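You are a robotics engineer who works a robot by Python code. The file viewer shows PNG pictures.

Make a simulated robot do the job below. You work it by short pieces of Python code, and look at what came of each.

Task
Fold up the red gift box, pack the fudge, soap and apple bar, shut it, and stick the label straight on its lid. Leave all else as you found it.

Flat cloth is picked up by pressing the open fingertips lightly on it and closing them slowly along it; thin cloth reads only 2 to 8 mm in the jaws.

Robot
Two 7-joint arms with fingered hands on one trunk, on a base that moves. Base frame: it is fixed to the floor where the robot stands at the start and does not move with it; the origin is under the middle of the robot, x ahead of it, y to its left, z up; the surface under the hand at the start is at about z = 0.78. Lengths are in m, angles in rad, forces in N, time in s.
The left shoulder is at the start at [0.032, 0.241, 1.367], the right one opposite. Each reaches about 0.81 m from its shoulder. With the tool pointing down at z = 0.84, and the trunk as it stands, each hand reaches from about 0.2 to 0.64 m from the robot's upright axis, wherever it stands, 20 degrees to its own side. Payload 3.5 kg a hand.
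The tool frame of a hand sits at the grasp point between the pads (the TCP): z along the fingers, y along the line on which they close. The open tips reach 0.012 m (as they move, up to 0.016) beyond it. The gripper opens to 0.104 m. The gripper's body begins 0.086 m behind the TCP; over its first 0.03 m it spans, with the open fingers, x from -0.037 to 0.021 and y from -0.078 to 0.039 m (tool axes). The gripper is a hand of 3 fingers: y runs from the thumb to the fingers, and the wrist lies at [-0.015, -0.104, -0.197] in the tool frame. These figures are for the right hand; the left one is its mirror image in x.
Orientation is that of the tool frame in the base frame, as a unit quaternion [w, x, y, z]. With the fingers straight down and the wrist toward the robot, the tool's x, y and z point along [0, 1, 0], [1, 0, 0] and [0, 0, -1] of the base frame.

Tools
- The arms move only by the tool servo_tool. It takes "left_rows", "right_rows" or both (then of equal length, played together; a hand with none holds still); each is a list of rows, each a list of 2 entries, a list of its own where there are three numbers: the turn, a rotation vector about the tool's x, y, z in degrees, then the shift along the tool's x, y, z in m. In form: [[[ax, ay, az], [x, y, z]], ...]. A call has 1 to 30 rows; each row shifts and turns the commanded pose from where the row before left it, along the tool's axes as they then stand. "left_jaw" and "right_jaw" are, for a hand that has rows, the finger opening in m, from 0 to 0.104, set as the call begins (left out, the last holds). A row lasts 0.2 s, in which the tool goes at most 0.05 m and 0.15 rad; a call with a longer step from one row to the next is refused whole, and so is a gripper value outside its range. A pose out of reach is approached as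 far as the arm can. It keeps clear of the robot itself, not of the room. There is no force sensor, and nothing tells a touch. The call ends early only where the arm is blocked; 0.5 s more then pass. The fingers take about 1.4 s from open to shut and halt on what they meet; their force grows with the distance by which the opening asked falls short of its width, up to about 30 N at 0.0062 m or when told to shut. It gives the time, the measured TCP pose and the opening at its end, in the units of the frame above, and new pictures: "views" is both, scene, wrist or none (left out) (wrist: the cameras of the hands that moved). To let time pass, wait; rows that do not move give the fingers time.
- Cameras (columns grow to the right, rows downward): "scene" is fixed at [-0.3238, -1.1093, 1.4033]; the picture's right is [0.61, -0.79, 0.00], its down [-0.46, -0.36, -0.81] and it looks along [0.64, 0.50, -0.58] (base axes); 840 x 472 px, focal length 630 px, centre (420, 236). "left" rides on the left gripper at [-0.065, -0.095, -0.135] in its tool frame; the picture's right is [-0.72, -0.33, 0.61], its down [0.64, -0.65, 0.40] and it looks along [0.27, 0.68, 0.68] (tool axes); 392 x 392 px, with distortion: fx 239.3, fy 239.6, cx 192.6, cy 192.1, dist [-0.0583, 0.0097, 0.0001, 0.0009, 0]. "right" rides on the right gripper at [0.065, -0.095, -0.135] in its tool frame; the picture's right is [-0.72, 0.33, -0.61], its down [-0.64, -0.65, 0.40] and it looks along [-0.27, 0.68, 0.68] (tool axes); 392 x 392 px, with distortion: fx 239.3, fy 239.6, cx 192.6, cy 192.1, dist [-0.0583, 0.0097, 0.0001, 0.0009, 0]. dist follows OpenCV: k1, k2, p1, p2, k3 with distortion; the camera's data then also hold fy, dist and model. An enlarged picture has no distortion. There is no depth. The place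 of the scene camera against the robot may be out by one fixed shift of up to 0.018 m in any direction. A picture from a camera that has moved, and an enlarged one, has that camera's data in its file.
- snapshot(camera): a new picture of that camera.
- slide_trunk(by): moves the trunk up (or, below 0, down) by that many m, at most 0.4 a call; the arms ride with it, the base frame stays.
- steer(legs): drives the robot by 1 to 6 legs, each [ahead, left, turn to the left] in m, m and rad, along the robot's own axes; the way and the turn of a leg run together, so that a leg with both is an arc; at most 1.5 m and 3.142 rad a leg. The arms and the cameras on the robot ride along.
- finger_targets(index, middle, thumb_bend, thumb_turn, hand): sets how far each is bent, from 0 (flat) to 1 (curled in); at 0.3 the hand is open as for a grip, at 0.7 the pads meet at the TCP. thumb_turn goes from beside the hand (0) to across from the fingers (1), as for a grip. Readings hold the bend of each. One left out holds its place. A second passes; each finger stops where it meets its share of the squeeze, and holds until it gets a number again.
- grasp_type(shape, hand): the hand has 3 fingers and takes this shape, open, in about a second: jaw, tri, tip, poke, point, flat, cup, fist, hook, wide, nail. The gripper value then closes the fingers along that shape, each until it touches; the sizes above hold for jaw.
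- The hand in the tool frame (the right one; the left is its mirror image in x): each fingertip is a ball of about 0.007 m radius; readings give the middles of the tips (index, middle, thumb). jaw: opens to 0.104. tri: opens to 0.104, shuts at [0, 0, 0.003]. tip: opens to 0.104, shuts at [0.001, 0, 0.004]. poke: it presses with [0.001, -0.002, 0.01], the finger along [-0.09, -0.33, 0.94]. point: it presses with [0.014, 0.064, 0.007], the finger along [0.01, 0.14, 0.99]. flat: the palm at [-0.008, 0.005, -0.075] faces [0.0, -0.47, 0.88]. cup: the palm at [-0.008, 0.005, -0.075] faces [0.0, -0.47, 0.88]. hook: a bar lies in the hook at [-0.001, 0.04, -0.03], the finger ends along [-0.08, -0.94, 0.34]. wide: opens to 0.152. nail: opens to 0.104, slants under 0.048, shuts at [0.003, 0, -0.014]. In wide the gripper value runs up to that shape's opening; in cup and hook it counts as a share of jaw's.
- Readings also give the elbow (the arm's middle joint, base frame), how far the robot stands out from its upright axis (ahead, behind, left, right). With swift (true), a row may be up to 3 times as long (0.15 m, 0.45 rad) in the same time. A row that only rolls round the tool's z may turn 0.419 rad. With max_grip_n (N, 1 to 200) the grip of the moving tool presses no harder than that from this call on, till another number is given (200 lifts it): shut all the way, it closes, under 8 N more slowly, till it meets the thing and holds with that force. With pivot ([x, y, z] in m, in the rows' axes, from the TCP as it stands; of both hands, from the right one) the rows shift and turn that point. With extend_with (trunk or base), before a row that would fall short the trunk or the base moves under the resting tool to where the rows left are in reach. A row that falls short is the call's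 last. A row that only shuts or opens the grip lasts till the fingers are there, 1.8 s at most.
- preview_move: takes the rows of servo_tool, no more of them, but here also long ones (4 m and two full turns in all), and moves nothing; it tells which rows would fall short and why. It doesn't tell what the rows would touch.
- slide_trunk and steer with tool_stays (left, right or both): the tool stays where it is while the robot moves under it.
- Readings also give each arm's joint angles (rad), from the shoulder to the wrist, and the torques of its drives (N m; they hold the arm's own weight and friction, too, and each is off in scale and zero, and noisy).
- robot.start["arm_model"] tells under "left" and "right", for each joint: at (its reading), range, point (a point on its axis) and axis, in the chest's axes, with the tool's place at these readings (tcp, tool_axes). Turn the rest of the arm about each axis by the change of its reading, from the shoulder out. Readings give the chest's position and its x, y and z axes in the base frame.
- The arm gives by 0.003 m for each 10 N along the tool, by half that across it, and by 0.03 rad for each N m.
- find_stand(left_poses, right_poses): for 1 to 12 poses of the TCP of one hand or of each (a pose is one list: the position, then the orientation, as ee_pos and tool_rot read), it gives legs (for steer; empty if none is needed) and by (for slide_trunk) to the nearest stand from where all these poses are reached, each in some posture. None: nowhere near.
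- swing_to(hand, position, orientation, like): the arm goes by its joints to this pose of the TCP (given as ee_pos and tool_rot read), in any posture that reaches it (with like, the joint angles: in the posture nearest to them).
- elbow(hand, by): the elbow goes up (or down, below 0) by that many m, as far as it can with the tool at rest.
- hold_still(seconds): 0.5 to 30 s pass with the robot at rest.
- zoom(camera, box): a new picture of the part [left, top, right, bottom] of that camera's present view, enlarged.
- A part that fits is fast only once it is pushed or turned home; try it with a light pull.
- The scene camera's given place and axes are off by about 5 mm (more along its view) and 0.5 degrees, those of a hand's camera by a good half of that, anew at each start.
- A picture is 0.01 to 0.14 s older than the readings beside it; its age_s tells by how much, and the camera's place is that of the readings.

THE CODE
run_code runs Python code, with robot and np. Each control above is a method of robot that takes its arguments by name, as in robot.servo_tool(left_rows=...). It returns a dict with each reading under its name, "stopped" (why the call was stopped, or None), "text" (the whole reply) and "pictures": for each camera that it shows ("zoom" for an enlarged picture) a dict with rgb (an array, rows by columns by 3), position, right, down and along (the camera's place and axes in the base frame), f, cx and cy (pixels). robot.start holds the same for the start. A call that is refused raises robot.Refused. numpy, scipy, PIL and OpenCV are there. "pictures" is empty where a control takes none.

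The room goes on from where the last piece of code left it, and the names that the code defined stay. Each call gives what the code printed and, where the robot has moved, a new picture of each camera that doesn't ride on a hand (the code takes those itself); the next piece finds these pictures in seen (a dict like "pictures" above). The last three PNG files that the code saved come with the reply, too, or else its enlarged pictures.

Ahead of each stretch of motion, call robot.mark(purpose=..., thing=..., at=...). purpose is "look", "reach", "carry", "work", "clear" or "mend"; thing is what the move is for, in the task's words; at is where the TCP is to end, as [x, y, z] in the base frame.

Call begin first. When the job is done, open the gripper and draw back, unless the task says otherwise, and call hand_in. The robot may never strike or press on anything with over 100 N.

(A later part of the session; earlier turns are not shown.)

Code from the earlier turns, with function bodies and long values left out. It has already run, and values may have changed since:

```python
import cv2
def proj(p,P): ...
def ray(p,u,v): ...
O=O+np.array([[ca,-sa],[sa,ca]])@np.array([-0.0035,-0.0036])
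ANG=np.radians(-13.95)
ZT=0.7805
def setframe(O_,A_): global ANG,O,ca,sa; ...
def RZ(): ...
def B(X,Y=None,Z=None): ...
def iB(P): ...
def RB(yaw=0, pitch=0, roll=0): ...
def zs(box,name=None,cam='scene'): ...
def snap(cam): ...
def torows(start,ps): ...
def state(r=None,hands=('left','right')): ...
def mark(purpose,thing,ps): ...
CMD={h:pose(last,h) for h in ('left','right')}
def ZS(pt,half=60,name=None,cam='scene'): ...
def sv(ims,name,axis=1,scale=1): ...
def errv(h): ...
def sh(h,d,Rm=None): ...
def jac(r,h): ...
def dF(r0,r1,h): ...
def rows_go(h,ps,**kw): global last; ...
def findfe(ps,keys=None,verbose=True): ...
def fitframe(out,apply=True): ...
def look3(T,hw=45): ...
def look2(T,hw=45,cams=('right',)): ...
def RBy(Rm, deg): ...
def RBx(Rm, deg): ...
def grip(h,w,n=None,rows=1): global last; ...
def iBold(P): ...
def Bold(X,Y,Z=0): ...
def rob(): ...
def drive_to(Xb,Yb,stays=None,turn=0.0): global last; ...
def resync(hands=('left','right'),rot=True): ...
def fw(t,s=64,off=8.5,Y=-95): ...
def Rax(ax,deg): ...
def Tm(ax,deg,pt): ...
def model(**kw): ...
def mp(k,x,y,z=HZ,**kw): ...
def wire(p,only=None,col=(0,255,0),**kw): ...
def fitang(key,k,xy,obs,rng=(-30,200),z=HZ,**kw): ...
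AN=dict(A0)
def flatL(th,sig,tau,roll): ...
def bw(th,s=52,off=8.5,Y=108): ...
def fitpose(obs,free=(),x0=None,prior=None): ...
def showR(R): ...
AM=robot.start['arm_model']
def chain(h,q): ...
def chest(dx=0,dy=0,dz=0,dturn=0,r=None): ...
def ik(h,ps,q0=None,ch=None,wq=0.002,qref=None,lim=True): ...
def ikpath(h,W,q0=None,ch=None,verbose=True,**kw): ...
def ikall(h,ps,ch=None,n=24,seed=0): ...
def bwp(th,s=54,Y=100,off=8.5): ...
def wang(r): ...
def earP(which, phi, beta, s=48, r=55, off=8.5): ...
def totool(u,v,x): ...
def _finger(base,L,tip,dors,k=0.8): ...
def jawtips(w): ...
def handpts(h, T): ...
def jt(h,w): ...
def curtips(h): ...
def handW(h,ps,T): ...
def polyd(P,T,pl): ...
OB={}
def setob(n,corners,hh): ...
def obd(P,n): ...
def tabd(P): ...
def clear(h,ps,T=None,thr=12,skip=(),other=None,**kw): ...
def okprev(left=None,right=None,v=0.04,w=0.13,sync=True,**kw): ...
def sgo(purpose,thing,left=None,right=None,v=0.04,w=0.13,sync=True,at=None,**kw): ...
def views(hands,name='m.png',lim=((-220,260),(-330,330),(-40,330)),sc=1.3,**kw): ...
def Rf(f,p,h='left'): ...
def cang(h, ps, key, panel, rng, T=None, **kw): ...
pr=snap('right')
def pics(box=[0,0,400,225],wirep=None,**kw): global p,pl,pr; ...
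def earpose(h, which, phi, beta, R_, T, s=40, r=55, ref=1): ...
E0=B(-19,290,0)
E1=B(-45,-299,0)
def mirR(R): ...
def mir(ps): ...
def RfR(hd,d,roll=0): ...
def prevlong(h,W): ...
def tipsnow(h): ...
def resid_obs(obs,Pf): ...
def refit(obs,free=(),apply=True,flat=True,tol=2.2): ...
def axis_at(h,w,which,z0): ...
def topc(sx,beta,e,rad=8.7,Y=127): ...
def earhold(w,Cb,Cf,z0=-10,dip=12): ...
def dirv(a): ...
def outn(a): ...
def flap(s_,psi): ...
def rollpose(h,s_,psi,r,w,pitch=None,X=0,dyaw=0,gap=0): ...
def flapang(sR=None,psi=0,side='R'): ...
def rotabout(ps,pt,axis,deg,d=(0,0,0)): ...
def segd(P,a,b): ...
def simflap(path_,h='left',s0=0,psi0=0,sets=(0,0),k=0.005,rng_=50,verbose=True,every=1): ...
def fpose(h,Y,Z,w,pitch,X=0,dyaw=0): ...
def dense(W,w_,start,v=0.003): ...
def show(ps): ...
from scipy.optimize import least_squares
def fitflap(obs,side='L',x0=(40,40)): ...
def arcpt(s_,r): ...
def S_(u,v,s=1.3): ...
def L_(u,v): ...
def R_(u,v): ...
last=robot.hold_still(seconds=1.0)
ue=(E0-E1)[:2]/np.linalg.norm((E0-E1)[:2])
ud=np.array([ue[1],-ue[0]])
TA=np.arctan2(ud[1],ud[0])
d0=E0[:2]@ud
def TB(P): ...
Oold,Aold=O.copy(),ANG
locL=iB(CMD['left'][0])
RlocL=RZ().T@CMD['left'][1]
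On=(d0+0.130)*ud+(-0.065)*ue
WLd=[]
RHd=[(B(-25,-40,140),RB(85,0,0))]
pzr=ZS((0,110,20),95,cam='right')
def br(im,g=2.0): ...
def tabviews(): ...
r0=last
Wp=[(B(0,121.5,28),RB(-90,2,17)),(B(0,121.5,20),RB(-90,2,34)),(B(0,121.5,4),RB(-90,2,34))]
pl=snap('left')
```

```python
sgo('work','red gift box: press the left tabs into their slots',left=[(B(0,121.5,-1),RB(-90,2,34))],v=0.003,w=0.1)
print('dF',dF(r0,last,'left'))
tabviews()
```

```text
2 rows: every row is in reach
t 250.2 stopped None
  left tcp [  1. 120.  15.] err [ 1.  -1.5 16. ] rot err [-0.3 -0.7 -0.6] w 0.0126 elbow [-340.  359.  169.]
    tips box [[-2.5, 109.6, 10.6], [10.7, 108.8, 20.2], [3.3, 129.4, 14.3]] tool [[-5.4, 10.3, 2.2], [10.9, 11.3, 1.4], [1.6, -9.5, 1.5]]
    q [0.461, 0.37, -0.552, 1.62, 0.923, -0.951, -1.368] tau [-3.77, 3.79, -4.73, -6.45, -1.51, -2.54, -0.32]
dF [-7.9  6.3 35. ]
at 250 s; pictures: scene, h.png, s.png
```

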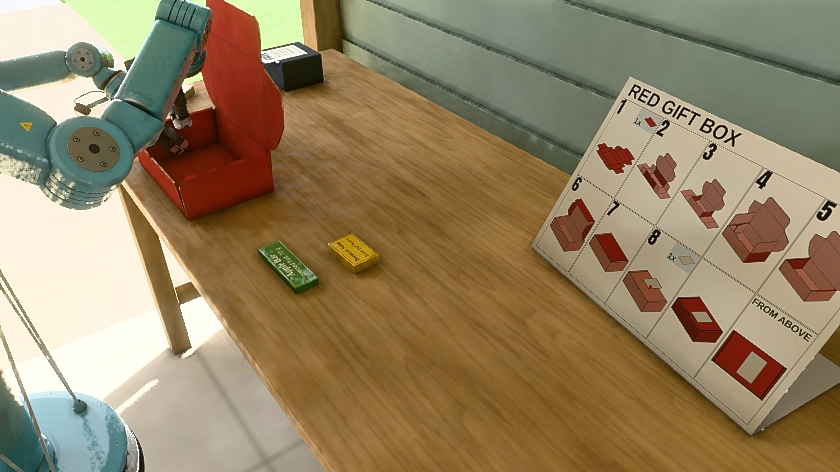

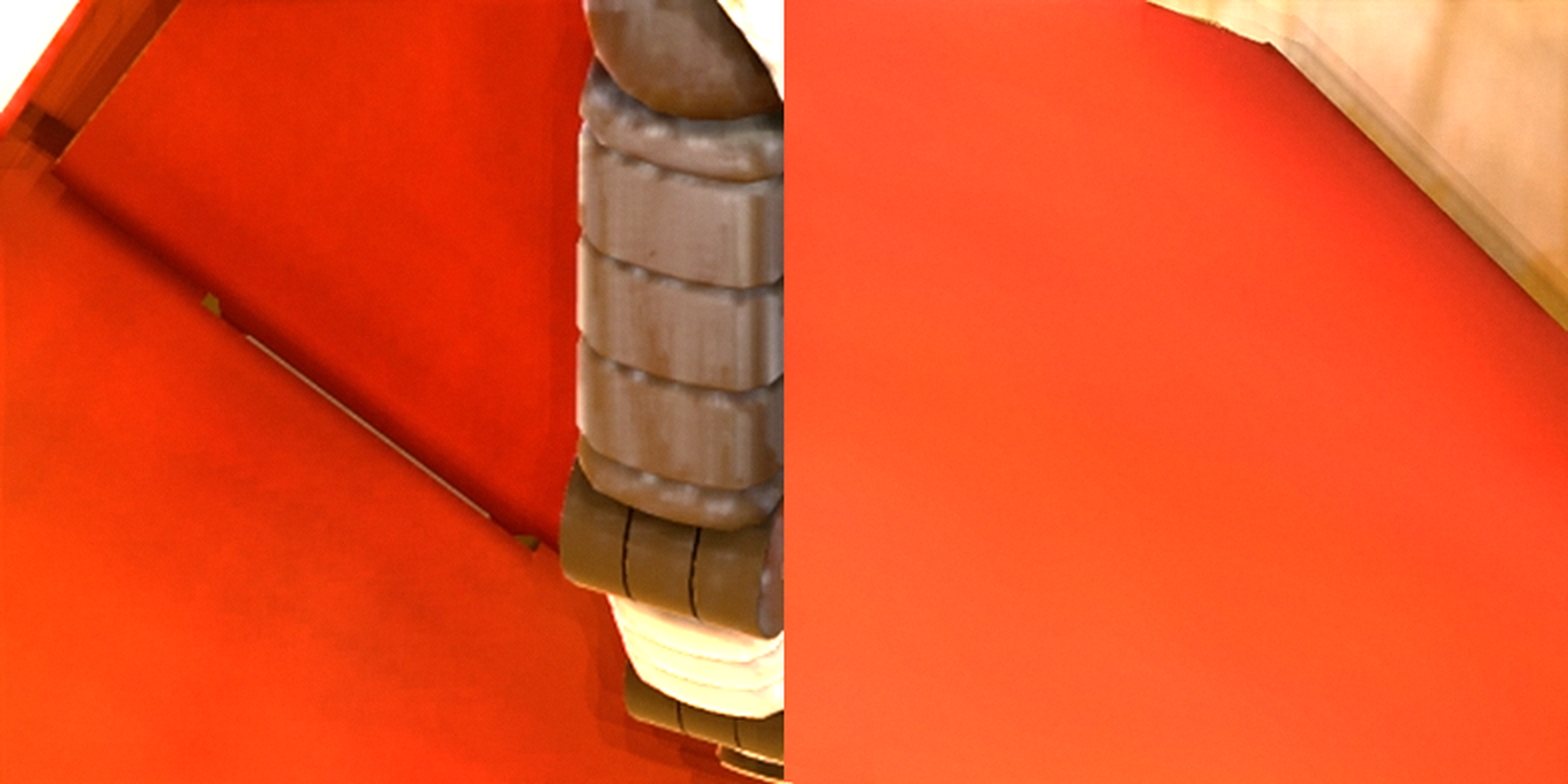

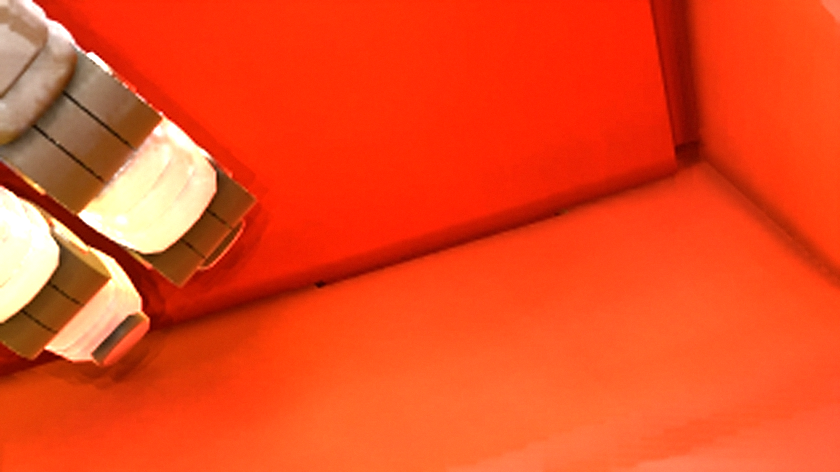

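```python
sgo('clear','red gift box: left wall',left=[(B(-1,121.5,17),RB(-90,2,33))],v=0.009,w=0.1)
print('dF',dF(r0,last,'left'))
tabviews()
```

```text
3 rows: every row is in reach
t 251.4 stopped None
  left tcp [ -0.4 121.2  18.7] err [ 0.6 -0.3  1.7] rot err [ 0.4 -0.2 -0.1] w 0.0119 elbow [-340.  357.  167.]
    tips box [[-3.9, 110.9, 13.1], [9.9, 109.3, 22.7], [2.3, 129.7, 18.1]] tool [[-6.0, 10.2, 3.1], [10.8, 11.9, 2.5], [2.0, -8.5, 1.7]]
    q [0.464, 0.374, -0.557, 1.639, 0.904, -0.97, -1.346] tau [8.02, 1.05, 2.01, 3.81, 0.42, 0.19, 0.09]
dF [0.7 1.8 1.6]
at 251 s; pictures: scene, h.png, s.png
```

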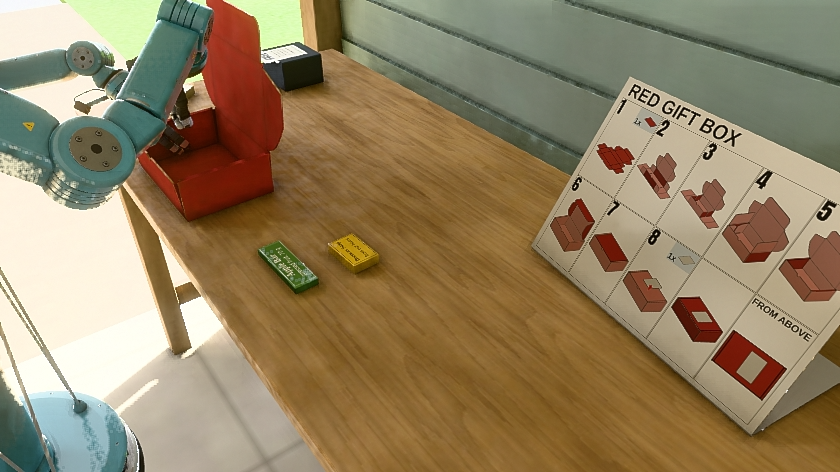

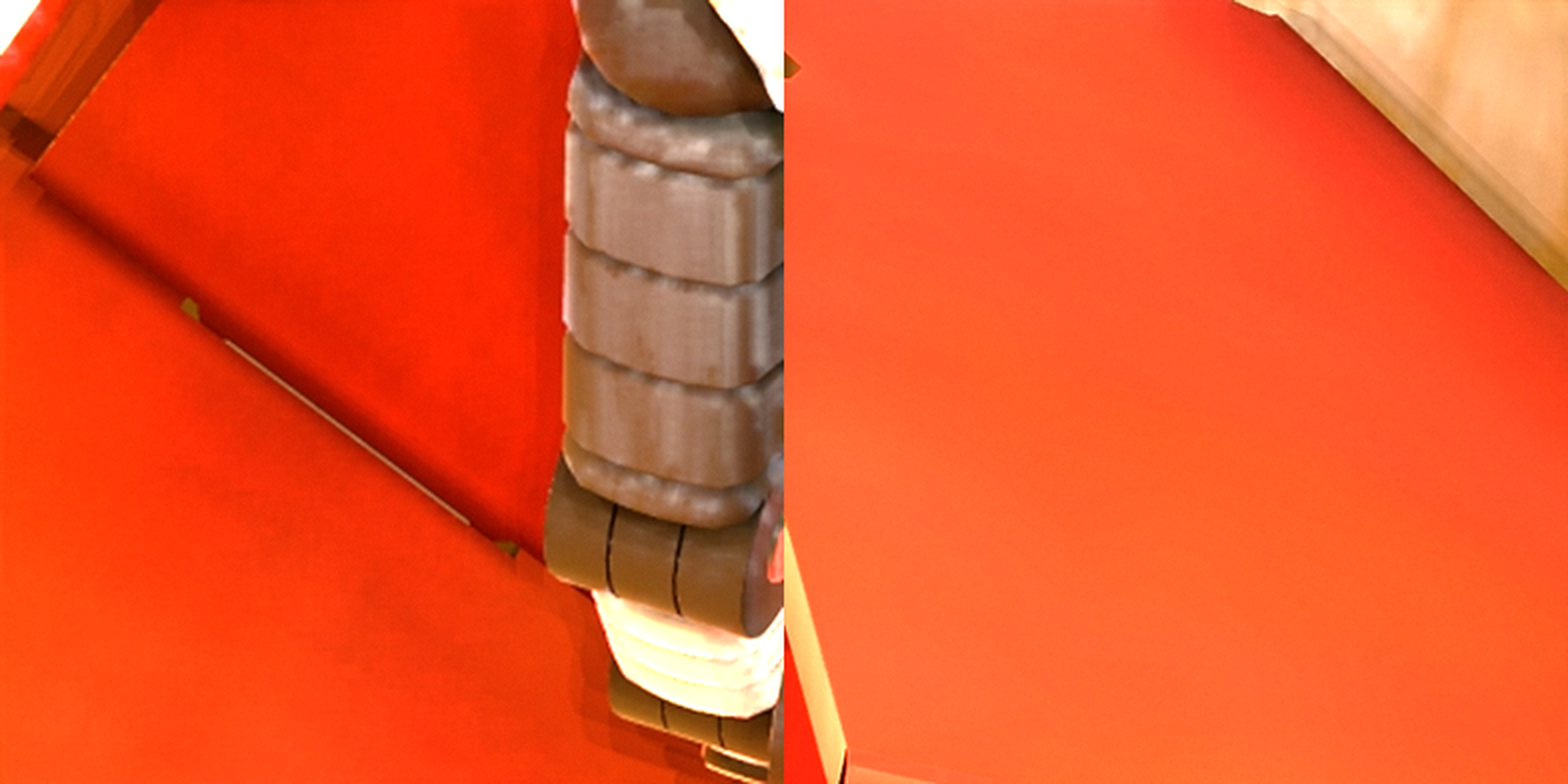

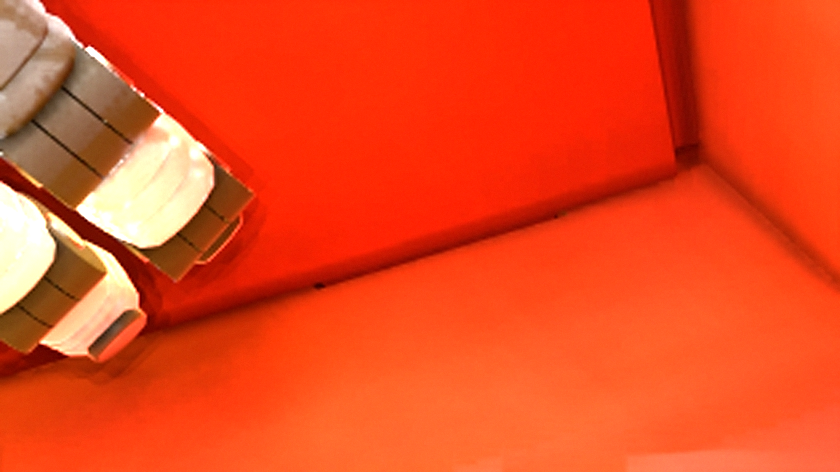

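```python
print(rob(), iB(last['chest position']).round())
for k,v in OB.items(): print(k,iB([*v[0],ZT]).round(),round(np.degrees(v[1]-ANG),1),np.round(v[2],1),v[3])
for w_ in (0.045,0.055,0.065):
    H=handpts('right',jt('right',w_)); P_=np.array([h[1] for h in H]); r_=np.array([h[2] for h in H])
    print(w_,[(zz,round((P_[:,1]-r_)[(P_[:,2]+r_*.5)>-zz].min()),round((P_[:,1]+r_)[(P_[:,2]+r_*.5)>-zz].max())) for zz in (5,15,30,50,70)])
```

```text
(array([-511.,   19.]), np.float64(1.2)) [-471.   20.  433.]
fudge [ 87. 394.   0.] 128.3 [27.9 56.8] 28
apple [ -14. -341.    0.] -0.1 [21.1 62.7] 15
soap [  91. -387.    0.] 1.6 [23.5 38. ] 20
disp [376. 324.   0.] 2.0 [52.  51.5] 80
0.045 [(5, -44, 51), (15, -49, 57), (30, -52, 62), (50, -55, 62), (70, -55, 62)]
0.055 [(5, -48, 56), (15, -53, 58), (30, -54, 63), (50, -56, 65), (70, -56, 65)]
0.065 [(5, -52, 60), (15, -56, 61), (30, -56, 65), (50, -57, 67), (70, -57, 67)]
at 251 s; pictures: none, as the robot has not moved
```

```python
def RS(h,head,down,tw=0): return RB(head-90,tw,90-down) if h=='right' else RB(90-head,tw,-(90-down))
KP={'fudge':('left',(B(87,394,14),RB(-52,0,0))),'fplace':('left',(B(15,58,17),RB(-90,0,0))),
'apple':('right',(B(-14,-341,9),RB(0,0,0))),'aplace':('right',(B(15,-60,12),RB(90,0,0))),
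'soap+':('right',(B(91,-387,11),RB(90,0,0))),'soap-':('right',(B(91,-387,11),RB(-90,0,0))),'splace':('right',(B(5,-4,14),RB(0,0,0))),
'tuck0':('right',(B(111,-20,293),RB(0,15,0))),'tuck1':('right',(B(45,-20,235),RB(0,75,0))),
'flap0':('right',(B(99,-168,185),RS('right',70,20))),'flap1':('right',(B(45,-110,190),RS('right',30,20))),'flap2':('right',(B(-20,-108,120),RS('right',30,25))),
'flapL0':('left',(B(99,168,185),RS('left',70,20))),'flapL2':('left',(B(-20,108,120),RS('left',30,25))),
'shut':('right',(B(-60,0,100),RB(0,45,0))),'label':('left',(B(300,324,82),RB(0,65,0)))}
for dx,dz in ((70,60),(110,60),(110,130),(150,130)):
    ch=chest(dx,-15,dz,-1.2); o={}
    for k,(h,ps) in KP.items():
        S=ikall(h,ps,ch,n=6); o[k]=round(S[0][0],2) if S else None
    print(dx,dz,o)
```

```text
70 60 {'fudge': np.float64(0.77), 'fplace': np.float64(0.66), 'apple': np.float64(0.71), 'aplace': np.float64(0.68), 'soap+': None, 'soap-': np.float64(0.55), 'splace': np.float64(0.6), 'tuck0': np.float64(0.67), 'tuck1': np.float64(0.68), 'flap0': np.float64(0.65), 'flap1': np.float64(0.02), 'flap2': np.float64(0.0), 'flapL0': np.float64(0.61), 'flapL2': np.float64(0.01), 'shut': np.float64(0.63), 'label': None}
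110 60 {'fudge': np.float64(0.85), 'fplace': np.float64(0.77), 'apple': np.float64(0.59), 'aplace': np.float64(0.79), 'soap+': None, 'soap-': np.float64(0.61), 'splace': np.float64(0.61), 'tuck0': np.float64(0.52), 'tuck1': np.float64(0.63), 'flap0': np.float64(0.45), 'flap1': np.float64(0.05), 'flap2': np.float64(0.01), 'flapL0': np.float64(0.41), 'flapL2': np.float64(0.02), 'shut': np.float64(0.65), 'label': None}
110 130 {'fudge': np.float64(0.62), 'fplace': np.float64(0.64), 'apple': np.float64(0.72), 'aplace': np.float64(0.65), 'soap+': None, 'soap-': np.float64(0.58), 'splace': np.float64(0.57), 'tuck0': np.float64(0.57), 'tuck1': np.float64(0.52), 'flap0': np.float64(0.77), 'flap1': np.float64(0.0), 'flap2': np.float64(0.1), 'flapL0': np.float64(0.75), 'flapL2': np.float64(0.1), 'shut': np.float64(0.62), 'label': None}
150 130 {'fudge': np.float64(0.92), 'fplace': np.float64(0.74), 'apple': np.float64(0.69), 'aplace': np.float64(0.75), 'soap+': None, 'soap-': np.float64(0.57), 'splace': np.float64(0.59), 'tuck0': np.float64(0.44), 'tuck1': np.float64(0.46), 'flap0': np.float64(0.72), 'flap1': np.float64(0.31), 'flap2': np.float64(0.03), 'flapL0': np.float64(0.71), 'flapL2': np.float64(0.03), 'shut': np.float64(0.58), 'label': None}
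at 251 s; pictures: none, as the robot has not moved
```

```python
rg=np.array(AM['right']['range']); print(rg.round(2).tolist())
for dx,dz in ((70,60),(110,130)):
    ch=chest(dx,-15,dz,-1.2)
    for pt in ((45,-110,190),(-20,-108,120)):
        for head,down in ((30,20),(40,20),(30,45),(40,45),(30,0)):
            S=ikall('right',(B(*pt),RS('right',head,down)),ch,n=10)
            print(dx,dz,pt,head,down,[(round(s[0],2),s[1].round(2).tolist(),s[2][3].round().tolist(),s[2][5].round().tolist()) for s in S[:1]])
```

```text
[[-1.15, 2.97], [-0.4, 2.57], [-2.57, 2.57], [0.03, 2.51], [-2.86, 2.86], [-2.01, 2.01], [-3.0, 3.0]]
70 60 (45, -110, 190) 30 20 [(np.float64(0.44), [-0.01, 0.17, -0.58, 2.07, -0.9, -0.95, 2.32], [-397.0, -272.0, 190.0], [-172.0, -115.0, 243.0])]
70 60 (45, -110, 190) 40 20 [(np.float64(0.4), [-0.02, 0.28, -0.52, 2.11, -0.66, -0.8, 2.2], [-397.0, -306.0, 196.0], [-168.0, -152.0, 243.0])]
70 60 (45, -110, 190) 30 45 [(np.float64(0.32), [0.1, -0.08, -0.48, 2.14, -0.69, -1.36, 1.63], [-362.0, -200.0, 190.0], [-137.0, -95.0, 319.0])]
70 60 (45, -110, 190) 40 45 [(np.float64(0.32), [0.1, 0.02, -0.43, 2.19, -0.46, -1.3, 1.51], [-361.0, -232.0, 188.0], [-137.0, -126.0, 319.0])]
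70 60 (45, -110, 190) 30 0 [(np.float64(0.27), [-0.2, -0.13, -0.29, 1.86, 1.4, 0.36, -0.04], [-448.0, -189.0, 199.0], [-178.0, -118.0, 175.0])]
70 60 (-20, -108, 120) 30 20 [(np.float64(0.26), [-0.11, 0.34, -0.78, 1.97, -1.17, -1.01, 2.75], [-426.0, -317.0, 202.0], [-237.0, -113.0, 173.0])]
70 60 (-20, -108, 120) 40 20 [(np.float64(0.32), [-0.14, 0.42, -0.69, 2.01, -1.07, -0.78, 2.69], [-434.0, -342.0, 211.0], [-233.0, -150.0, 173.0])]
70 60 (-20, -108, 120) 30 45 [(np.float64(0.39), [-0.1, 0.1, -0.62, 2.12, -0.8, -1.25, 1.94], [-426.0, -251.0, 191.0], [-202.0, -93.0, 249.0])]
70 60 (-20, -108, 120) 40 45 [(np.float64(0.34), [-0.1, 0.23, -0.59, 2.18, -0.61, -1.16, 1.84], [-422.0, -289.0, 195.0], [-202.0, -124.0, 249.0])]
70 60 (-20, -108, 120) 30 0 [(np.float64(0.49), [-0.26, 0.09, -0.5, 1.7, 1.15, 0.69, 0.4], [-469.0, -251.0, 201.0], [-243.0, -116.0, 105.0])]
110 130 (45, -110, 190) 30 20 [(np.float64(0.32), [-0.09, 0.27, -0.69, 1.92, -1.13, -0.93, 2.69], [-380.0, -301.0, 267.0], [-172.0, -115.0, 243.0])]
110 130 (45, -110, 190) 40 20 [(np.float64(0.44), [-0.14, 0.32, -0.58, 1.96, -1.01, -0.67, 2.57], [-393.0, -317.0, 273.0], [-168.0, -152.0, 243.0])]
110 130 (45, -110, 190) 30 45 [(np.float64(0.44), [-0.06, 0.05, -0.55, 2.07, -0.77, -1.21, 1.88], [-371.0, -236.0, 259.0], [-137.0, -95.0, 319.0])]
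110 130 (45, -110, 190) 40 45 [(np.float64(0.39), [-0.05, 0.17, -0.53, 2.12, -0.56, -1.13, 1.77], [-368.0, -274.0, 261.0], [-137.0, -126.0, 319.0])]
110 130 (45, -110, 190) 30 0 [(np.float64(0.47), [-0.2, 0.06, -0.46, 1.66, 1.17, 0.64, 0.39], [-411.0, -243.0, 266.0], [-178.0, -118.0, 175.0])]
110 130 (-20, -108, 120) 30 20 [(np.float64(0.32), [-0.43, -0.08, -0.34, 1.73, 1.28, 0.47, -0.03], [-474.0, -204.0, 290.0], [-237.0, -113.0, 173.0])]
110 130 (-20, -108, 120) 40 20 [(np.float64(0.43), [-0.42, 0.03, -0.31, 1.78, 1.33, 0.3, -0.02], [-473.0, -237.0, 288.0], [-233.0, -150.0, 173.0])]
110 130 (-20, -108, 120) 30 45 [(np.float64(0.55), [-0.21, 0.17, -0.67, 1.97, -0.95, -1.11, 2.21], [-418.0, -270.0, 269.0], [-202.0, -93.0, 249.0])]
110 130 (-20, -108, 120) 40 45 [(np.float64(0.5), [-0.21, 0.29, -0.66, 2.01, -0.8, -0.99, 2.11], [-414.0, -306.0, 275.0], [-202.0, -124.0, 249.0])]
110 130 (-20, -108, 120) 30 0 [(np.float64(0.52), [-0.23, 0.12, -0.59, 1.4, 0.98, 0.9, 0.69], [-421.0, -256.0, 269.0], [-243.0, -116.0, 105.0])]
at 251 s; pictures: none, as the robot has not moved
```

```python
KP.update({'flap0':('right',(B(99,-168,185),RS('right',70,40))),'flap1':('right',(B(45,-110,190),RS('right',32,42))),'flap2':('right',(B(-20,-108,120),RS('right',32,42))),
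'flapL0':('left',(B(99,168,185),RS('left',70,40))),'flapL2':('left',(B(-20,108,120),RS('left',32,42))),
'label2':('left',(B(300,324,82),RB(0,45,0))),'label3':('left',(B(300,324,82),RB(0,80,0))),'lab_place':('left',(B(-45,-20,100),RB(0,60,0)))}); KP.pop('soap+',None)
for dx,dz in ((70,0),(90,40),(90,90),(200,40),(250,90)):
    ch=chest(dx,-15,dz,-1.2); o={}
    for k,(h,ps) in KP.items():
        S=ikall(h,ps,ch,n=8); o[k]=float(round(S[0][0],2)) if S else None
    print(dx,dz,o)
```

```text
70 0 {'fudge': 0.81, 'fplace': 0.73, 'apple': 0.53, 'aplace': 0.74, 'soap-': 0.49, 'splace': 0.61, 'tuck0': 0.67, 'tuck1': 0.59, 'flap0': 0.48, 'flap1': 0.14, 'flap2': 0.09, 'flapL0': 0.48, 'flapL2': 0.08, 'shut': 0.51, 'label': None, 'label2': 0.72, 'label3': None, 'lab_place': 0.58}
90 40 {'fudge': 0.84, 'fplace': 0.75, 'apple': 0.58, 'aplace': 0.77, 'soap-': 0.54, 'splace': 0.61, 'tuck0': 0.59, 'tuck1': 0.67, 'flap0': 0.48, 'flap1': 0.15, 'flap2': 0.16, 'flapL0': 0.48, 'flapL2': 0.15, 'shut': 0.62, 'label': None, 'label2': 0.71, 'label3': None, 'lab_place': 0.53}
90 90 {'fudge': 0.75, 'fplace': 0.67, 'apple': 0.75, 'aplace': 0.68, 'soap-': 0.59, 'splace': 0.59, 'tuck0': 0.61, 'tuck1': 0.61, 'flap0': 0.57, 'flap1': 0.18, 'flap2': 0.16, 'flapL0': 0.54, 'flapL2': 0.17, 'shut': 0.64, 'label': None, 'label2': None, 'label3': None, 'lab_place': 0.49}
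200 40 {'fudge': 0.97, 'fplace': 0.64, 'apple': 0.33, 'aplace': 0.64, 'soap-': 0.37, 'splace': 0.45, 'tuck0': 0.22, 'tuck1': 0.49, 'flap0': 0.11, 'flap1': 0.0, 'flap2': 0.13, 'flapL0': 0.11, 'flapL2': 0.15, 'shut': 0.27, 'label': 0.81, 'label2': 0.71, 'label3': 0.44, 'lab_place': 0.26}
250 90 {'fudge': 0.98, 'fplace': 0.65, 'apple': 0.44, 'aplace': 0.66, 'soap-': 0.37, 'splace': 0.45, 'tuck0': 0.03, 'tuck1': 0.48, 'flap0': 0.13, 'flap1': 0.0, 'flap2': 0.29, 'flapL0': 0.13, 'flapL2': 0.31, 'shut': 0.15, 'label': 0.79, 'label2': 0.75, 'label3': None, 'lab_place': 0.16}
at 251 s; pictures: none, as the robot has not moved
```

```python
W1=[(B(-2,121,19),RB(-90,2,33)),(B(-22,121,62),RB(-90,2,29)),(B(-32,124,106),RB(-88,2,20))]
for w_ in W1: print(clear('left',w_,jt('left',0.035),thr=20,skip=('floor','table')))
mark('clear','red gift box: left wall',W1[-1])
grip('left',0.035,200)
W2=[(B(-30,200,128),RB(-72,0,8)),(B(-15,350,120),RB(-52,0,0))]
WR=[(B(-50,-150,150),RB(55,0,0)),(B(-100,-338,115),RB(0,0,0))]
_=ikpath('left',W1+W2); _=ikpath('right',WR)
sgo('clear','red gift box: left wall',left=W1[1:],v=0.03,w=0.12,quiet=True)
sgo('reach','fudge and apple bar',left=W2,right=WR,lj=0.08,rj=0.066,v=0.04,w=0.14,at=(B(87,394,14),None))
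x_,y_=rob()[0]; drive_to(x_+75,y_); resync(); state()
pics([0,0,420,300])
```

```text
{'f': 'palm 19', 'efL': 'palm 6', 'ebL': 't3 16', 'sL': 'palm 3', 'mL': 'palm 1', 'iL': 'palm 1'}
{'efL': 't3 15', 'sL': 't3 12', 'mL': 'm3 19', 'iL': 'i3 14'}
{}
grip left 0.0332 None t 252.9
 q [ 0.46  0.38 -0.56  1.65  0.91 -0.97 -1.35] e 0.0 elbow [-342.  361.  169.] wrist [-95. 232. 189.]
 q [ 0.48  0.41 -0.54  1.81  0.91 -1.14 -1.18] e 0.0 elbow [-337.  372.  176.] wrist [-103.  232.  239.]
 q [ 0.6   0.41 -0.51  1.85  0.99 -1.36 -0.99] e 0.0 elbow [-309.  372.  191.] wrist [-88. 233. 293.]
 q [ 0.63  0.5  -0.37  1.83  1.05 -1.51 -0.73] e 0.0 elbow [-306.  400.  208.] wrist [-74. 296. 325.]
 q [ 0.57  0.68 -0.12  1.6   1.18 -1.5  -0.73] e 0.0 elbow [-333.  450.  229.] wrist [-67. 442. 317.]
 q [ 0.63  0.68 -0.45  2.01  1.06 -1.43 -0.2 ] e 0.0 elbow [-302. -396.  231.] wrist [ -97. -244.  347.]
 q [-0.02  0.59  0.27  2.26  0.59 -1.5   0.21] e 0.0 elbow [-449. -394.  182.] wrist [-204. -353.  312.]
4 rows: every row is in reach
11 rows: every row is in reach
t 257.0 stopped None
  left tcp [-14.  351.6 120.8] err [1.  1.6 0.8] rot err [-0.2 -0.2  0.1] w 0.0809 elbow [-332.  444.  226.]
    tips box [[9.7, 311.4, 116.5], [23.8, 321.7, 117.2], [-43.2, 389.8, 117.6]] tool [[-6.0, 46.3, 4.5], [11.4, 46.8, 3.7], [0.4, -48.1, 3.0]]
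    q [0.571, 0.653, -0.093, 1.595, 1.159, -1.518, -0.75] tau [9.64, 5.78, 3.53, 3.77, 0.44, 0.42, 0.12]
  right tcp [-102.  -339.8  113.3] err [-2.  -1.8 -1.7] rot err [0.3 0.2 0.2] w 0.0636 elbow [-456. -466.  254.]
    tips box [[-62.2, -333.6, 109.1], [-62.4, -351.5, 109.1], [-143.0, -338.9, 110.0]] tool [[6.3, 39.8, 4.0], [-11.6, 39.6, 4.0], [0.7, -41.0, 3.5]]
    q [-0.124, 0.941, 0.136, 2.258, 0.682, -1.269, 0.522] tau [3.56, 7.22, 4.46, 3.71, -0.16, 0.62, 0.1]
leg [ 0.075 -0.001  0.   ]
None (array([-442.,   18.]), np.float64(1.4))
left cmd moved [73.3  1.5  0.2]
right cmd moved [71.7 -0.8 -1.3]
t 258.5 stopped None
  left tcp [ 58.1 351.1 120.4] err [-0.2 -0.4  0.2] rot err [0. 0. 0.] w 0.0809 elbow [-260.  447.  223.]
    tips box [[81.8, 310.9, 116.1], [95.9, 321.2, 116.9], [28.9, 389.3, 117.2]] tool [[-6.0, 46.3, 4.5], [11.4, 46.8, 3.7], [0.4, -48.1, 3.0]]
    q [0.571, 0.653, -0.093, 1.595, 1.159, -1.518, -0.75] tau [9.85, 6.35, 3.88, 3.35, 0.54, 0.46, 0.06]
  right tcp [ -28.2 -338.9  113.6] err [ 0.2 -0.1 -0.1] rot err [0. 0. 0.] w 0.0636 elbow [-381. -468.  255.]
    tips box [[11.6, -332.7, 109.4], [11.4, -350.6, 109.3], [-69.2, -338.0, 110.3]] tool [[6.3, 39.8, 4.0], [-11.6, 39.6, 4.0], [0.7, -41.0, 3.5]]
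    q [-0.126, 0.942, 0.136, 2.258, 0.684, -1.269, 0.52] tau [3.6, 6.54, 4.46, 4.04, -0.29, 0.54, 0.18]
at 258 s; pictures: scene, s.png, h.png
```

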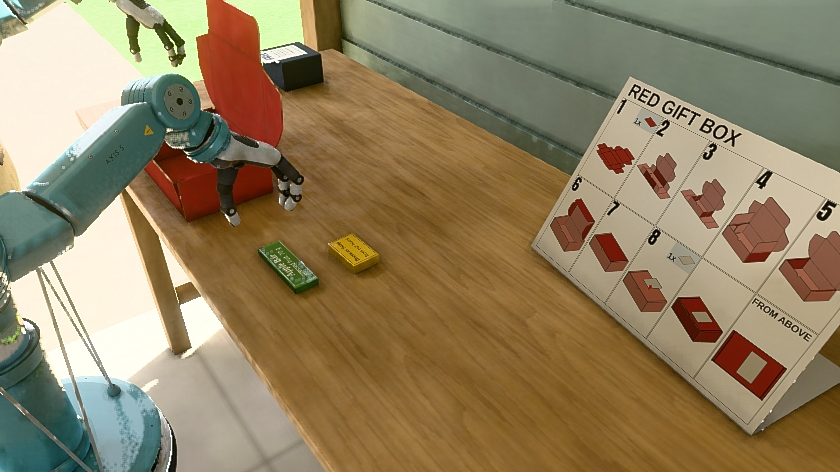

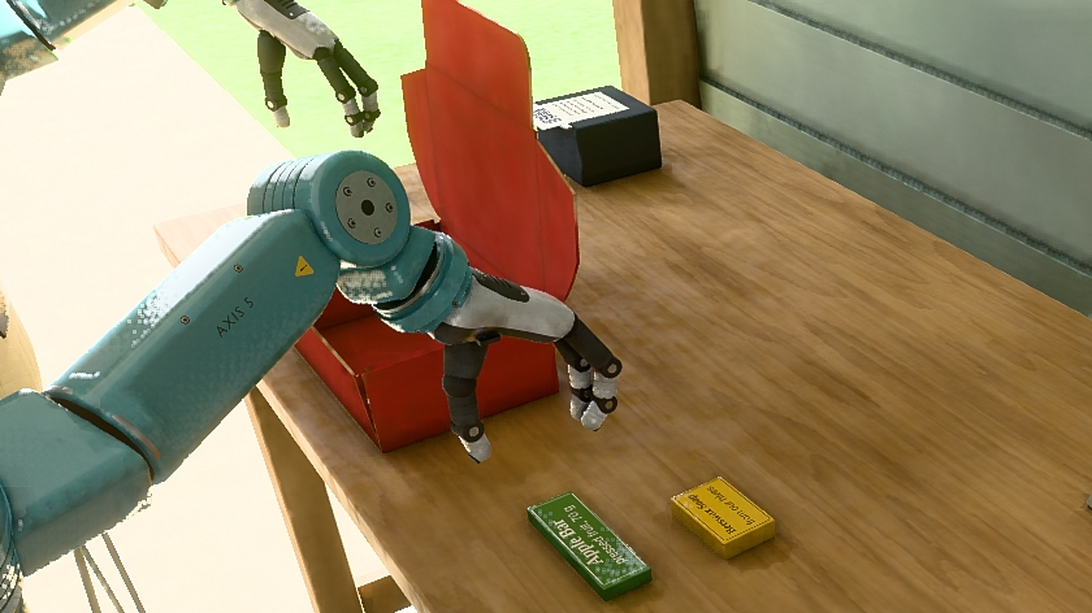

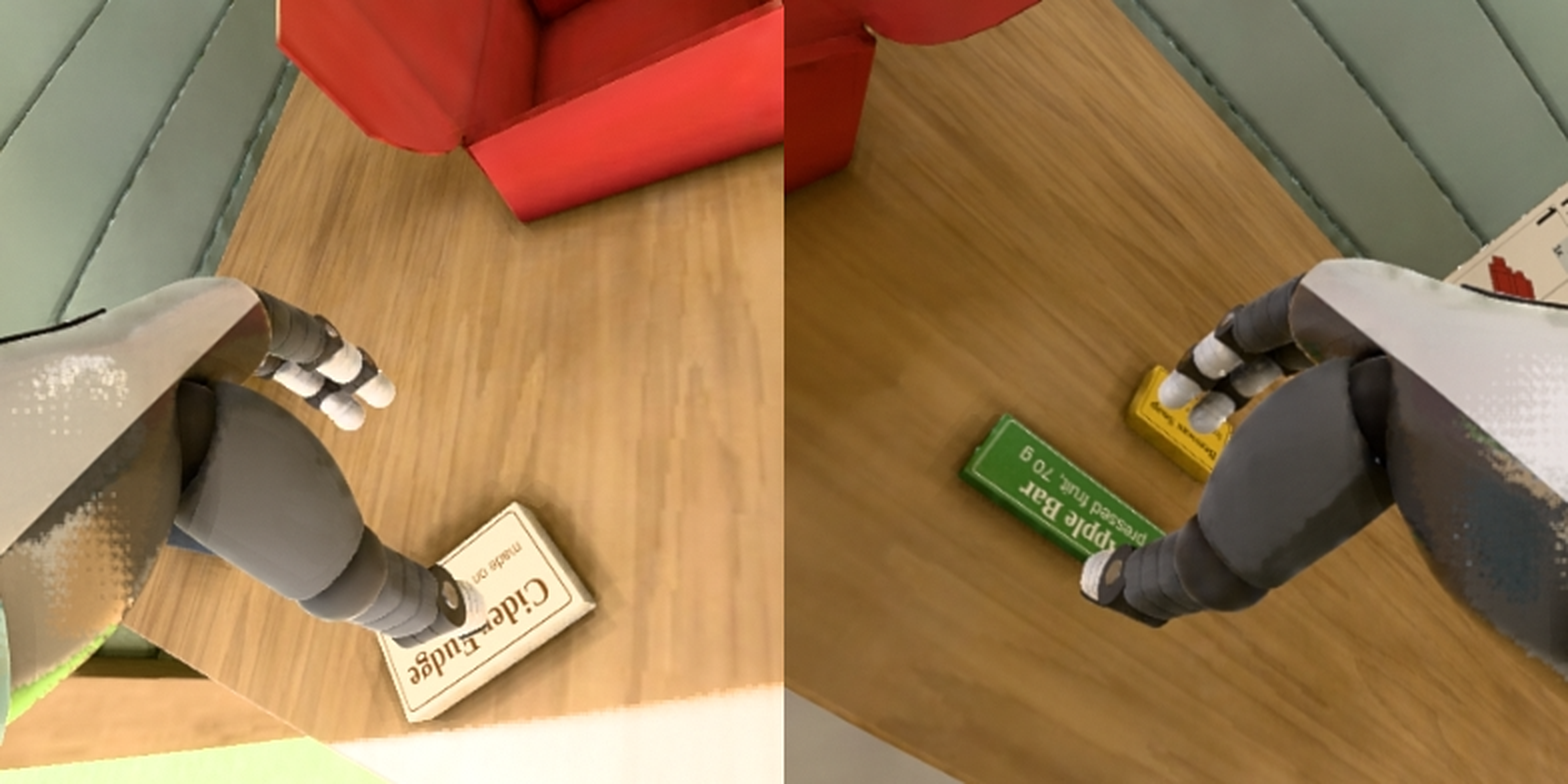

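```python
def obwire(p_,names,im=None):
    im=p_['rgb'].copy() if im is None else im
    for n in names:
        c,a,hs,hh=OB[n]; u=np.array([np.cos(a),np.sin(a)]); v=np.array([-u[1],u[0]])
        for z in (0,hh):
            V=np.array([[*(c+(i*hs[0]*u+j*hs[1]*v)/1000),ZT+z/1000] for i,j in ((1,1),(1,-1),(-1,-1),(-1,1),(1,1))]); uv=proj(p_,V)
            for a_,b_ in zip(uv[:-1],uv[1:]): cv2.line(im,tuple(np.round(a_*8).astype(int).tolist()),tuple(np.round(b_*8).astype(int).tolist()),(255,0,255) if z else (0,255,255),1,cv2.LINE_AA,3)
    return im
zf=zs([160,225,320,385],cam='left'); za=zs([70,160,240,330],cam='right')
sv([obwire(zf,['fudge']),obwire(za,['apple','soap'])],'h.png',scale=2)
sv([wire(pl,only=['floor','sL','lid','lL','b']),wire(pr,only=['floor','sR','lid','lR','b'])],'z.png',scale=2)
zq=zs([130,130,400,300]); sv([obwire(zq,['apple','soap'],wire(zq,only=['floor','sR','f']))],'s.png',scale=1.3)
```

```text
at 258 s; pictures: h.png, z.png, s.png
```

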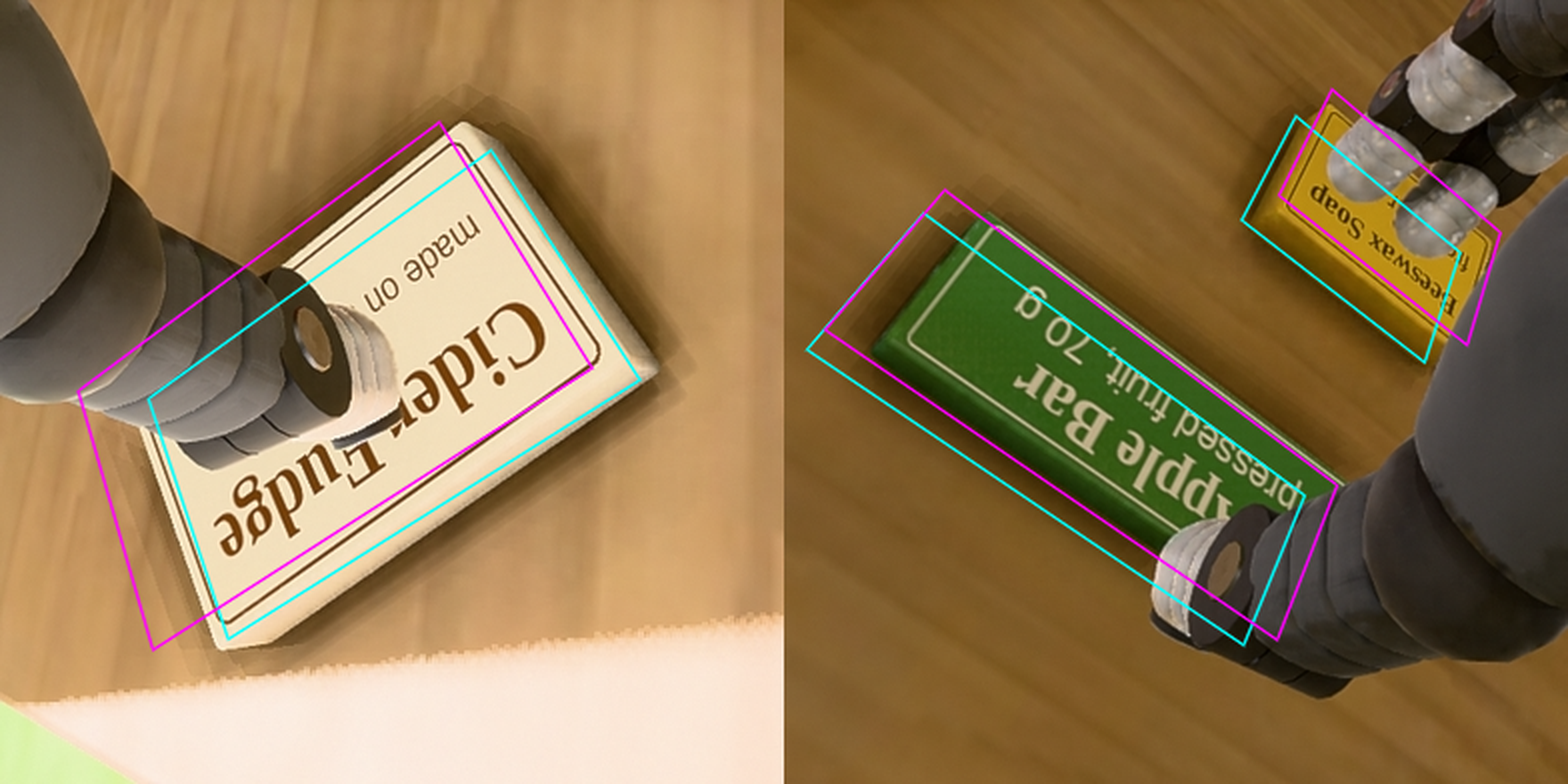

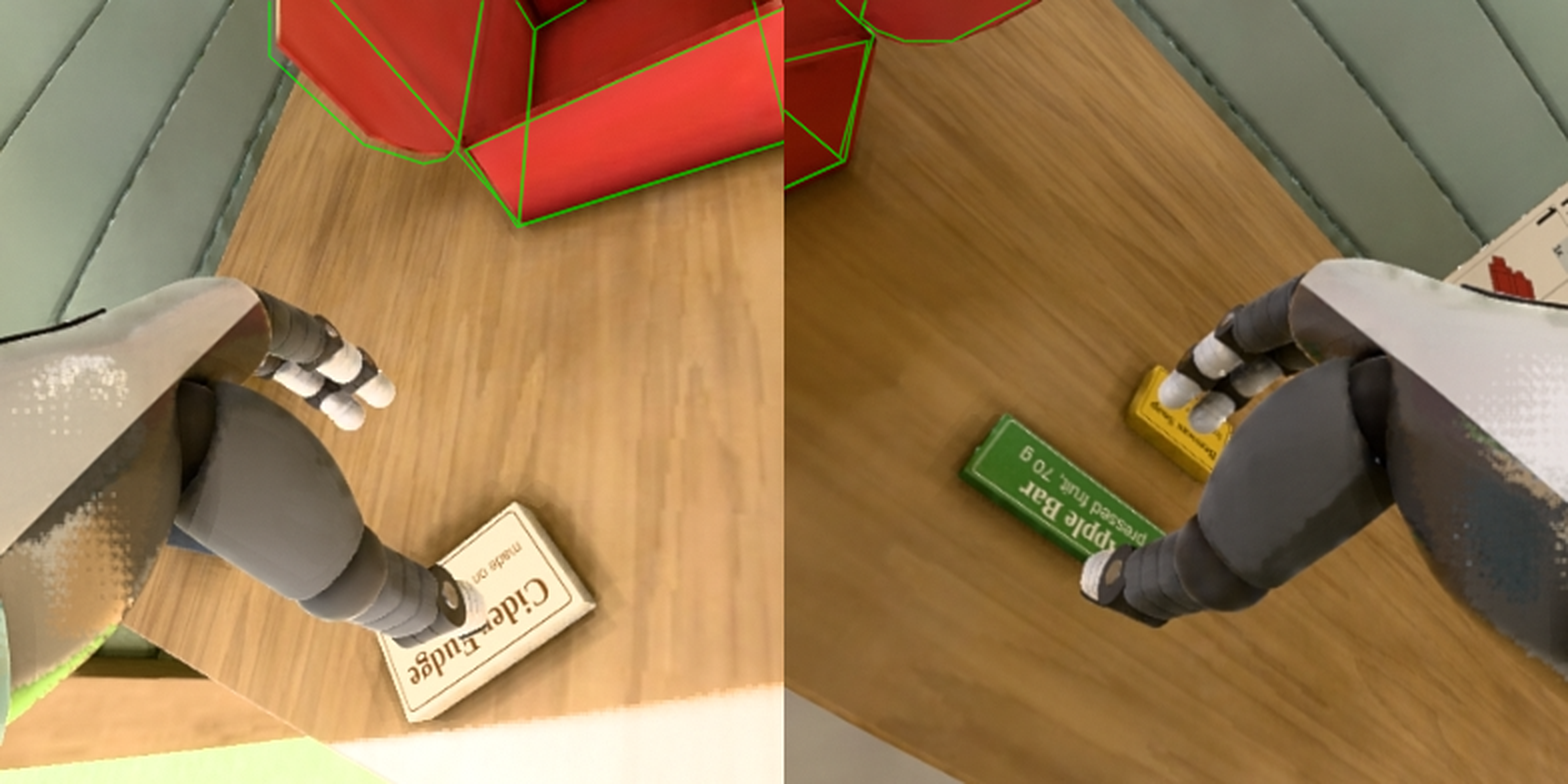

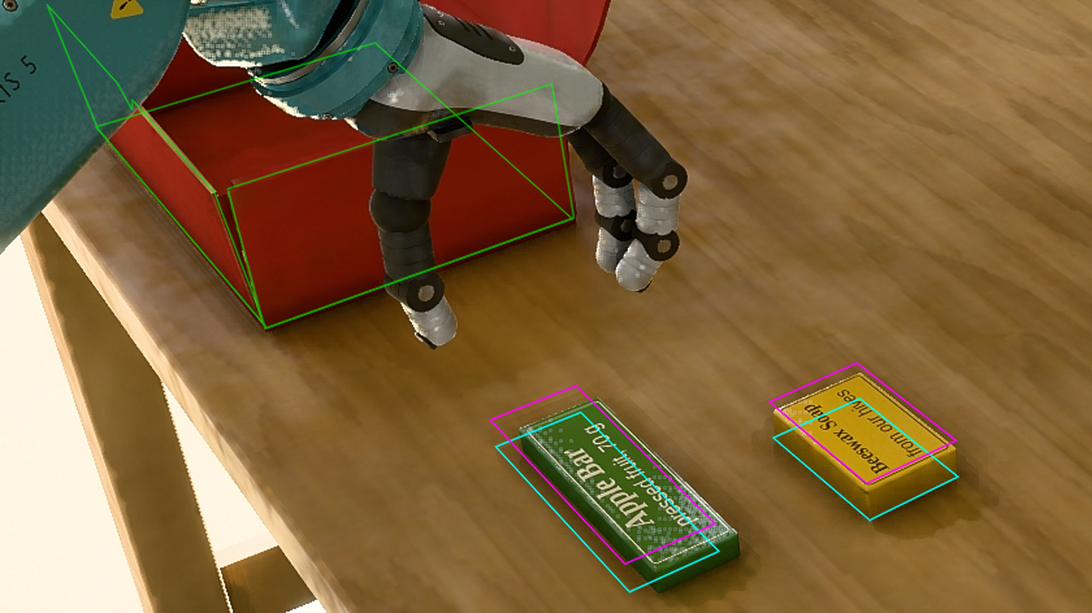

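```python
def fitcub(name,obs,apply=True):
    c,a,hs,hh=OB[name]; x0=np.r_[iB([*c,ZT])[:2],np.degrees(a-ANG),hs,hh]
    def res(x):
        u=np.array([np.cos(np.radians(x[2])),np.sin(np.radians(x[2]))]); v=np.array([-u[1],u[0]]); o=[]
        for p_,uv,(i,j,k) in obs:
            o+=list(np.cross(ray(p_,*uv),B(*(x[:2]+i*x[3]*u+j*x[4]*v),k*x[5])-p_['position'])*1000)
        return o+list((x-x0)*0.02)
    s=least_squares(res,x0); x=s.x; print(name,x.round(1),'rms',np.sqrt(np.mean(s.fun**2)).round(2))
    if apply: OB[name]=(B(x[0],x[1],0)[:2],ANG+np.radians(x[2]),(x[3],x[4]),x[5])
    return x
fitcub('apple',[(zq,S_(518,430),(-1,1,1)),(zq,S_(597,399),(1,1,1)),(zq,S_(738,532),(1,-1,1)),(zq,S_(657,570),(-1,-1,1)),(zq,S_(660,592),(-1,-1,0)),(zq,S_(740,553),(1,-1,0)),(za,R_(990,212),(1,1,1)),(za,R_(888,338),(-1,1,1)),(za,R_(872,355),(-1,1,0))])
fitcub('soap',[(zq,S_(772,409),(-1,1,1)),(zq,S_(859,372),(1,1,1)),(zq,S_(957,447),(1,-1,1)),(zq,S_(867,489),(-1,-1,1)),(zq,S_(869,519),(-1,-1,0)),(zq,S_(958,475),(1,-1,0)),(za,R_(1328,102),(1,1,1)),(za,R_(1276,205),(-1,1,1)),(za,R_(1250,222),(-1,1,0))])
for i,j in ((1,1),(1,-1),(-1,-1),(-1,1)):
    c,a,hs,hh=OB['fudge']; u=np.array([np.cos(a),np.sin(a)]); v=np.array([-u[1],u[0]]); print((i,j),proj(zf,np.array([*(c+(i*hs[0]*u+j*hs[1]*v)/1000),ZT+hh/1000]))*2)
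sv([zf['rgb']],'z.png',scale=2)
```

```text
apple [  -7.2 -350.6    1.1   19.4   60.8   12.1] rms 0.24
soap [  91.  -387.7    1.9   23.3   36.6   16.1] rms 0.37
(1, 1) [591.20214665 367.21403581]
(1, -1) [151.95760903 649.00788348]
(-1, -1) [ 77.20366534 390.04282653]
(-1, 1) [438.42522127 121.36263966]
at 258 s; pictures: z.png
```

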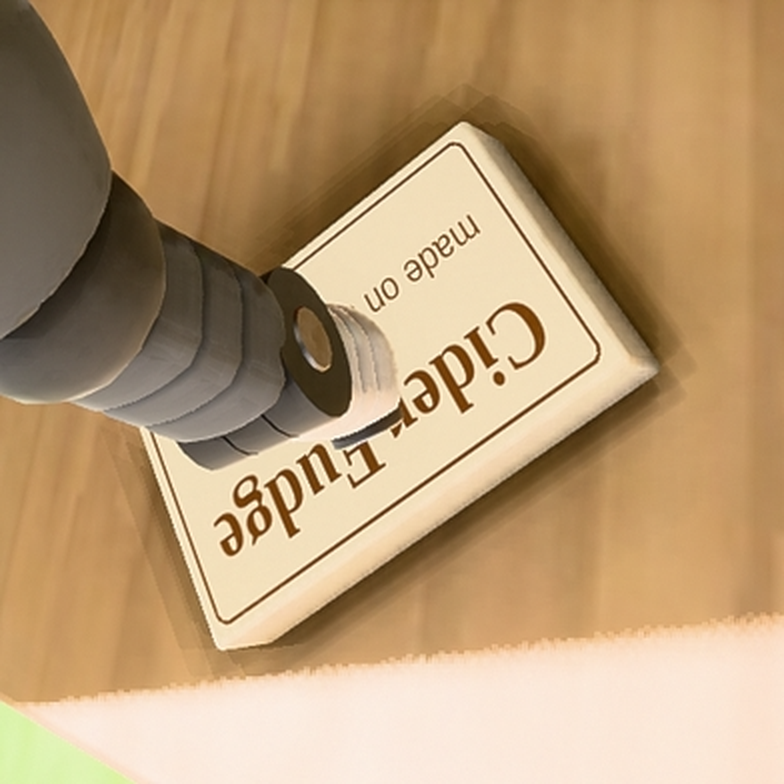

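```python
xf=fitcub('fudge',[(zf,L_(463,120),(-1,1,1)),(zf,L_(619,358),(1,1,1)),(zf,L_(217,652),(1,-1,1)),(zf,L_(497,139),(-1,1,0)),(zf,L_(659,371),(1,1,0)),(zf,L_(266,644),(1,-1,0))])
yawF=xf[2]-180
gF=(B(xf[0],xf[1],13),RB(yawF,0,0)); 
for Y in (56,60,63): print(Y,clear('left',(B(14,Y,16.5),RB(-90,0,0)),jt('left',0.066),thr=15,skip=('table',)))
for Y in (-58,-62): print(Y,clear('right',(B(12,Y,13),RB(90,0,0)),jt('right',0.048),thr=15,skip=('table',)))
for X in (-5,0,5,10): print(X,clear('right',(B(X,-4,14),RB(0,0,0)),jt('right',0.082),thr=15,skip=('table',)))
print(clear('right',(B(91,-388,11),RB(-88,0,0)),jt('right',0.095),thr=60))
print(clear('right',(B(-7,-351,10),RB(1,0,0)),jt('right',0.064),thr=30))
```

```text
fudge [ 81.2 391.6 130.6  28.5  54.4  19.9] rms 0.36
56 {'floor': 'm3 2', 'ebL': 't1 7', 'sL': 't1 10', 'mL': 't1 6', 'iL': 't1 4'}
60 {'floor': 'm3 2', 'efL': 't1 14', 'ebL': 't1 3', 'sL': 't1 6', 'mL': 't1 3', 'iL': 't1 -0'}
63 {'floor': 'm3 2', 'efL': 't1 12', 'ebL': 't1 0', 'sL': 't1 3', 'mL': 't1 0', 'iL': 't1 -3'}
-58 {'floor': 'm3 -1', 'efR': 't1 14', 'ebR': 't1 7', 'sR': 't1 10', 'mR': 't1 8', 'iR': 't1 3'}
-62 {'floor': 'm3 -1', 'efR': 't1 11', 'ebR': 't1 3', 'sR': 't1 6', 'mR': 't1 4', 'iR': 't1 -1'}
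-5 {'floor': 'm3 0'}
0 {'floor': 'm3 0', 'b': 'm1 14'}
5 {'floor': 'm3 0', 'b': 'm1 10'}
10 {'floor': 'm3 0', 'b': 'm1 5'}
{'soap': 't3 9', 'table': 'm3 -0'}
{'apple': 'm3 13', 'soap': 'm2 14', 'table': 'm3 -1'}
at 258 s; pictures: none, as the robot has not moved
```

```python
RF=RB(yawF,0,0)
sgo('reach','fudge',left=[(B(xf[0]-3,xf[1]-4,55),RF),(B(xf[0],xf[1],30),RF),(B(xf[0],xf[1],13),RF)],v=0.025,w=0.1)
grip('left',0.0,12); state(hands=('left',))
sv([snap('left')['rgb']],'h.png',scale=2)
```

```text
5 rows: every row is in reach
t 259.9 stopped None
  left tcp [ 83.9 390.9  12.7] err [ 2.7 -0.8 -0.3] rot err [-0.1  0.2  0.2] w 0.0809 elbow [-246.  425.  216.]
    tips box [[109.3, 351.7, 8.2], [122.9, 362.6, 9.1], [53.0, 427.8, 9.7]] tool [[-6.0, 46.3, 4.5], [11.4, 46.8, 3.7], [0.4, -48.1, 3.0]]
    q [0.588, 0.578, -0.126, 1.169, 1.131, -1.293, -1.072] tau [10.43, 5.94, 2.76, 3.92, 0.51, 0.33, 0.07]
grip left 0.0533 None t 261.6
t 261.6 stopped None
  left tcp [ 83.8 391.1  12.7] err [ 2.6 -0.6 -0.3] rot err [-0.1  0.2  0.2] w 0.0533 elbow [-246.  425.  216.]
    tips box [[99.5, 362.6, 8.3], [113.2, 373.9, 8.6], [59.6, 419.7, 9.7]] tool [[-6.5, 31.8, 4.4], [11.3, 32.1, 4.2], [0.1, -37.5, 3.0]]
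    q [0.586, 0.578, -0.126, 1.171, 1.129, -1.292, -1.07] tau [10.5, 6.68, 3.27, 3.82, 0.78, 0.36, 0.04]
at 262 s; pictures: scene, h.png
```

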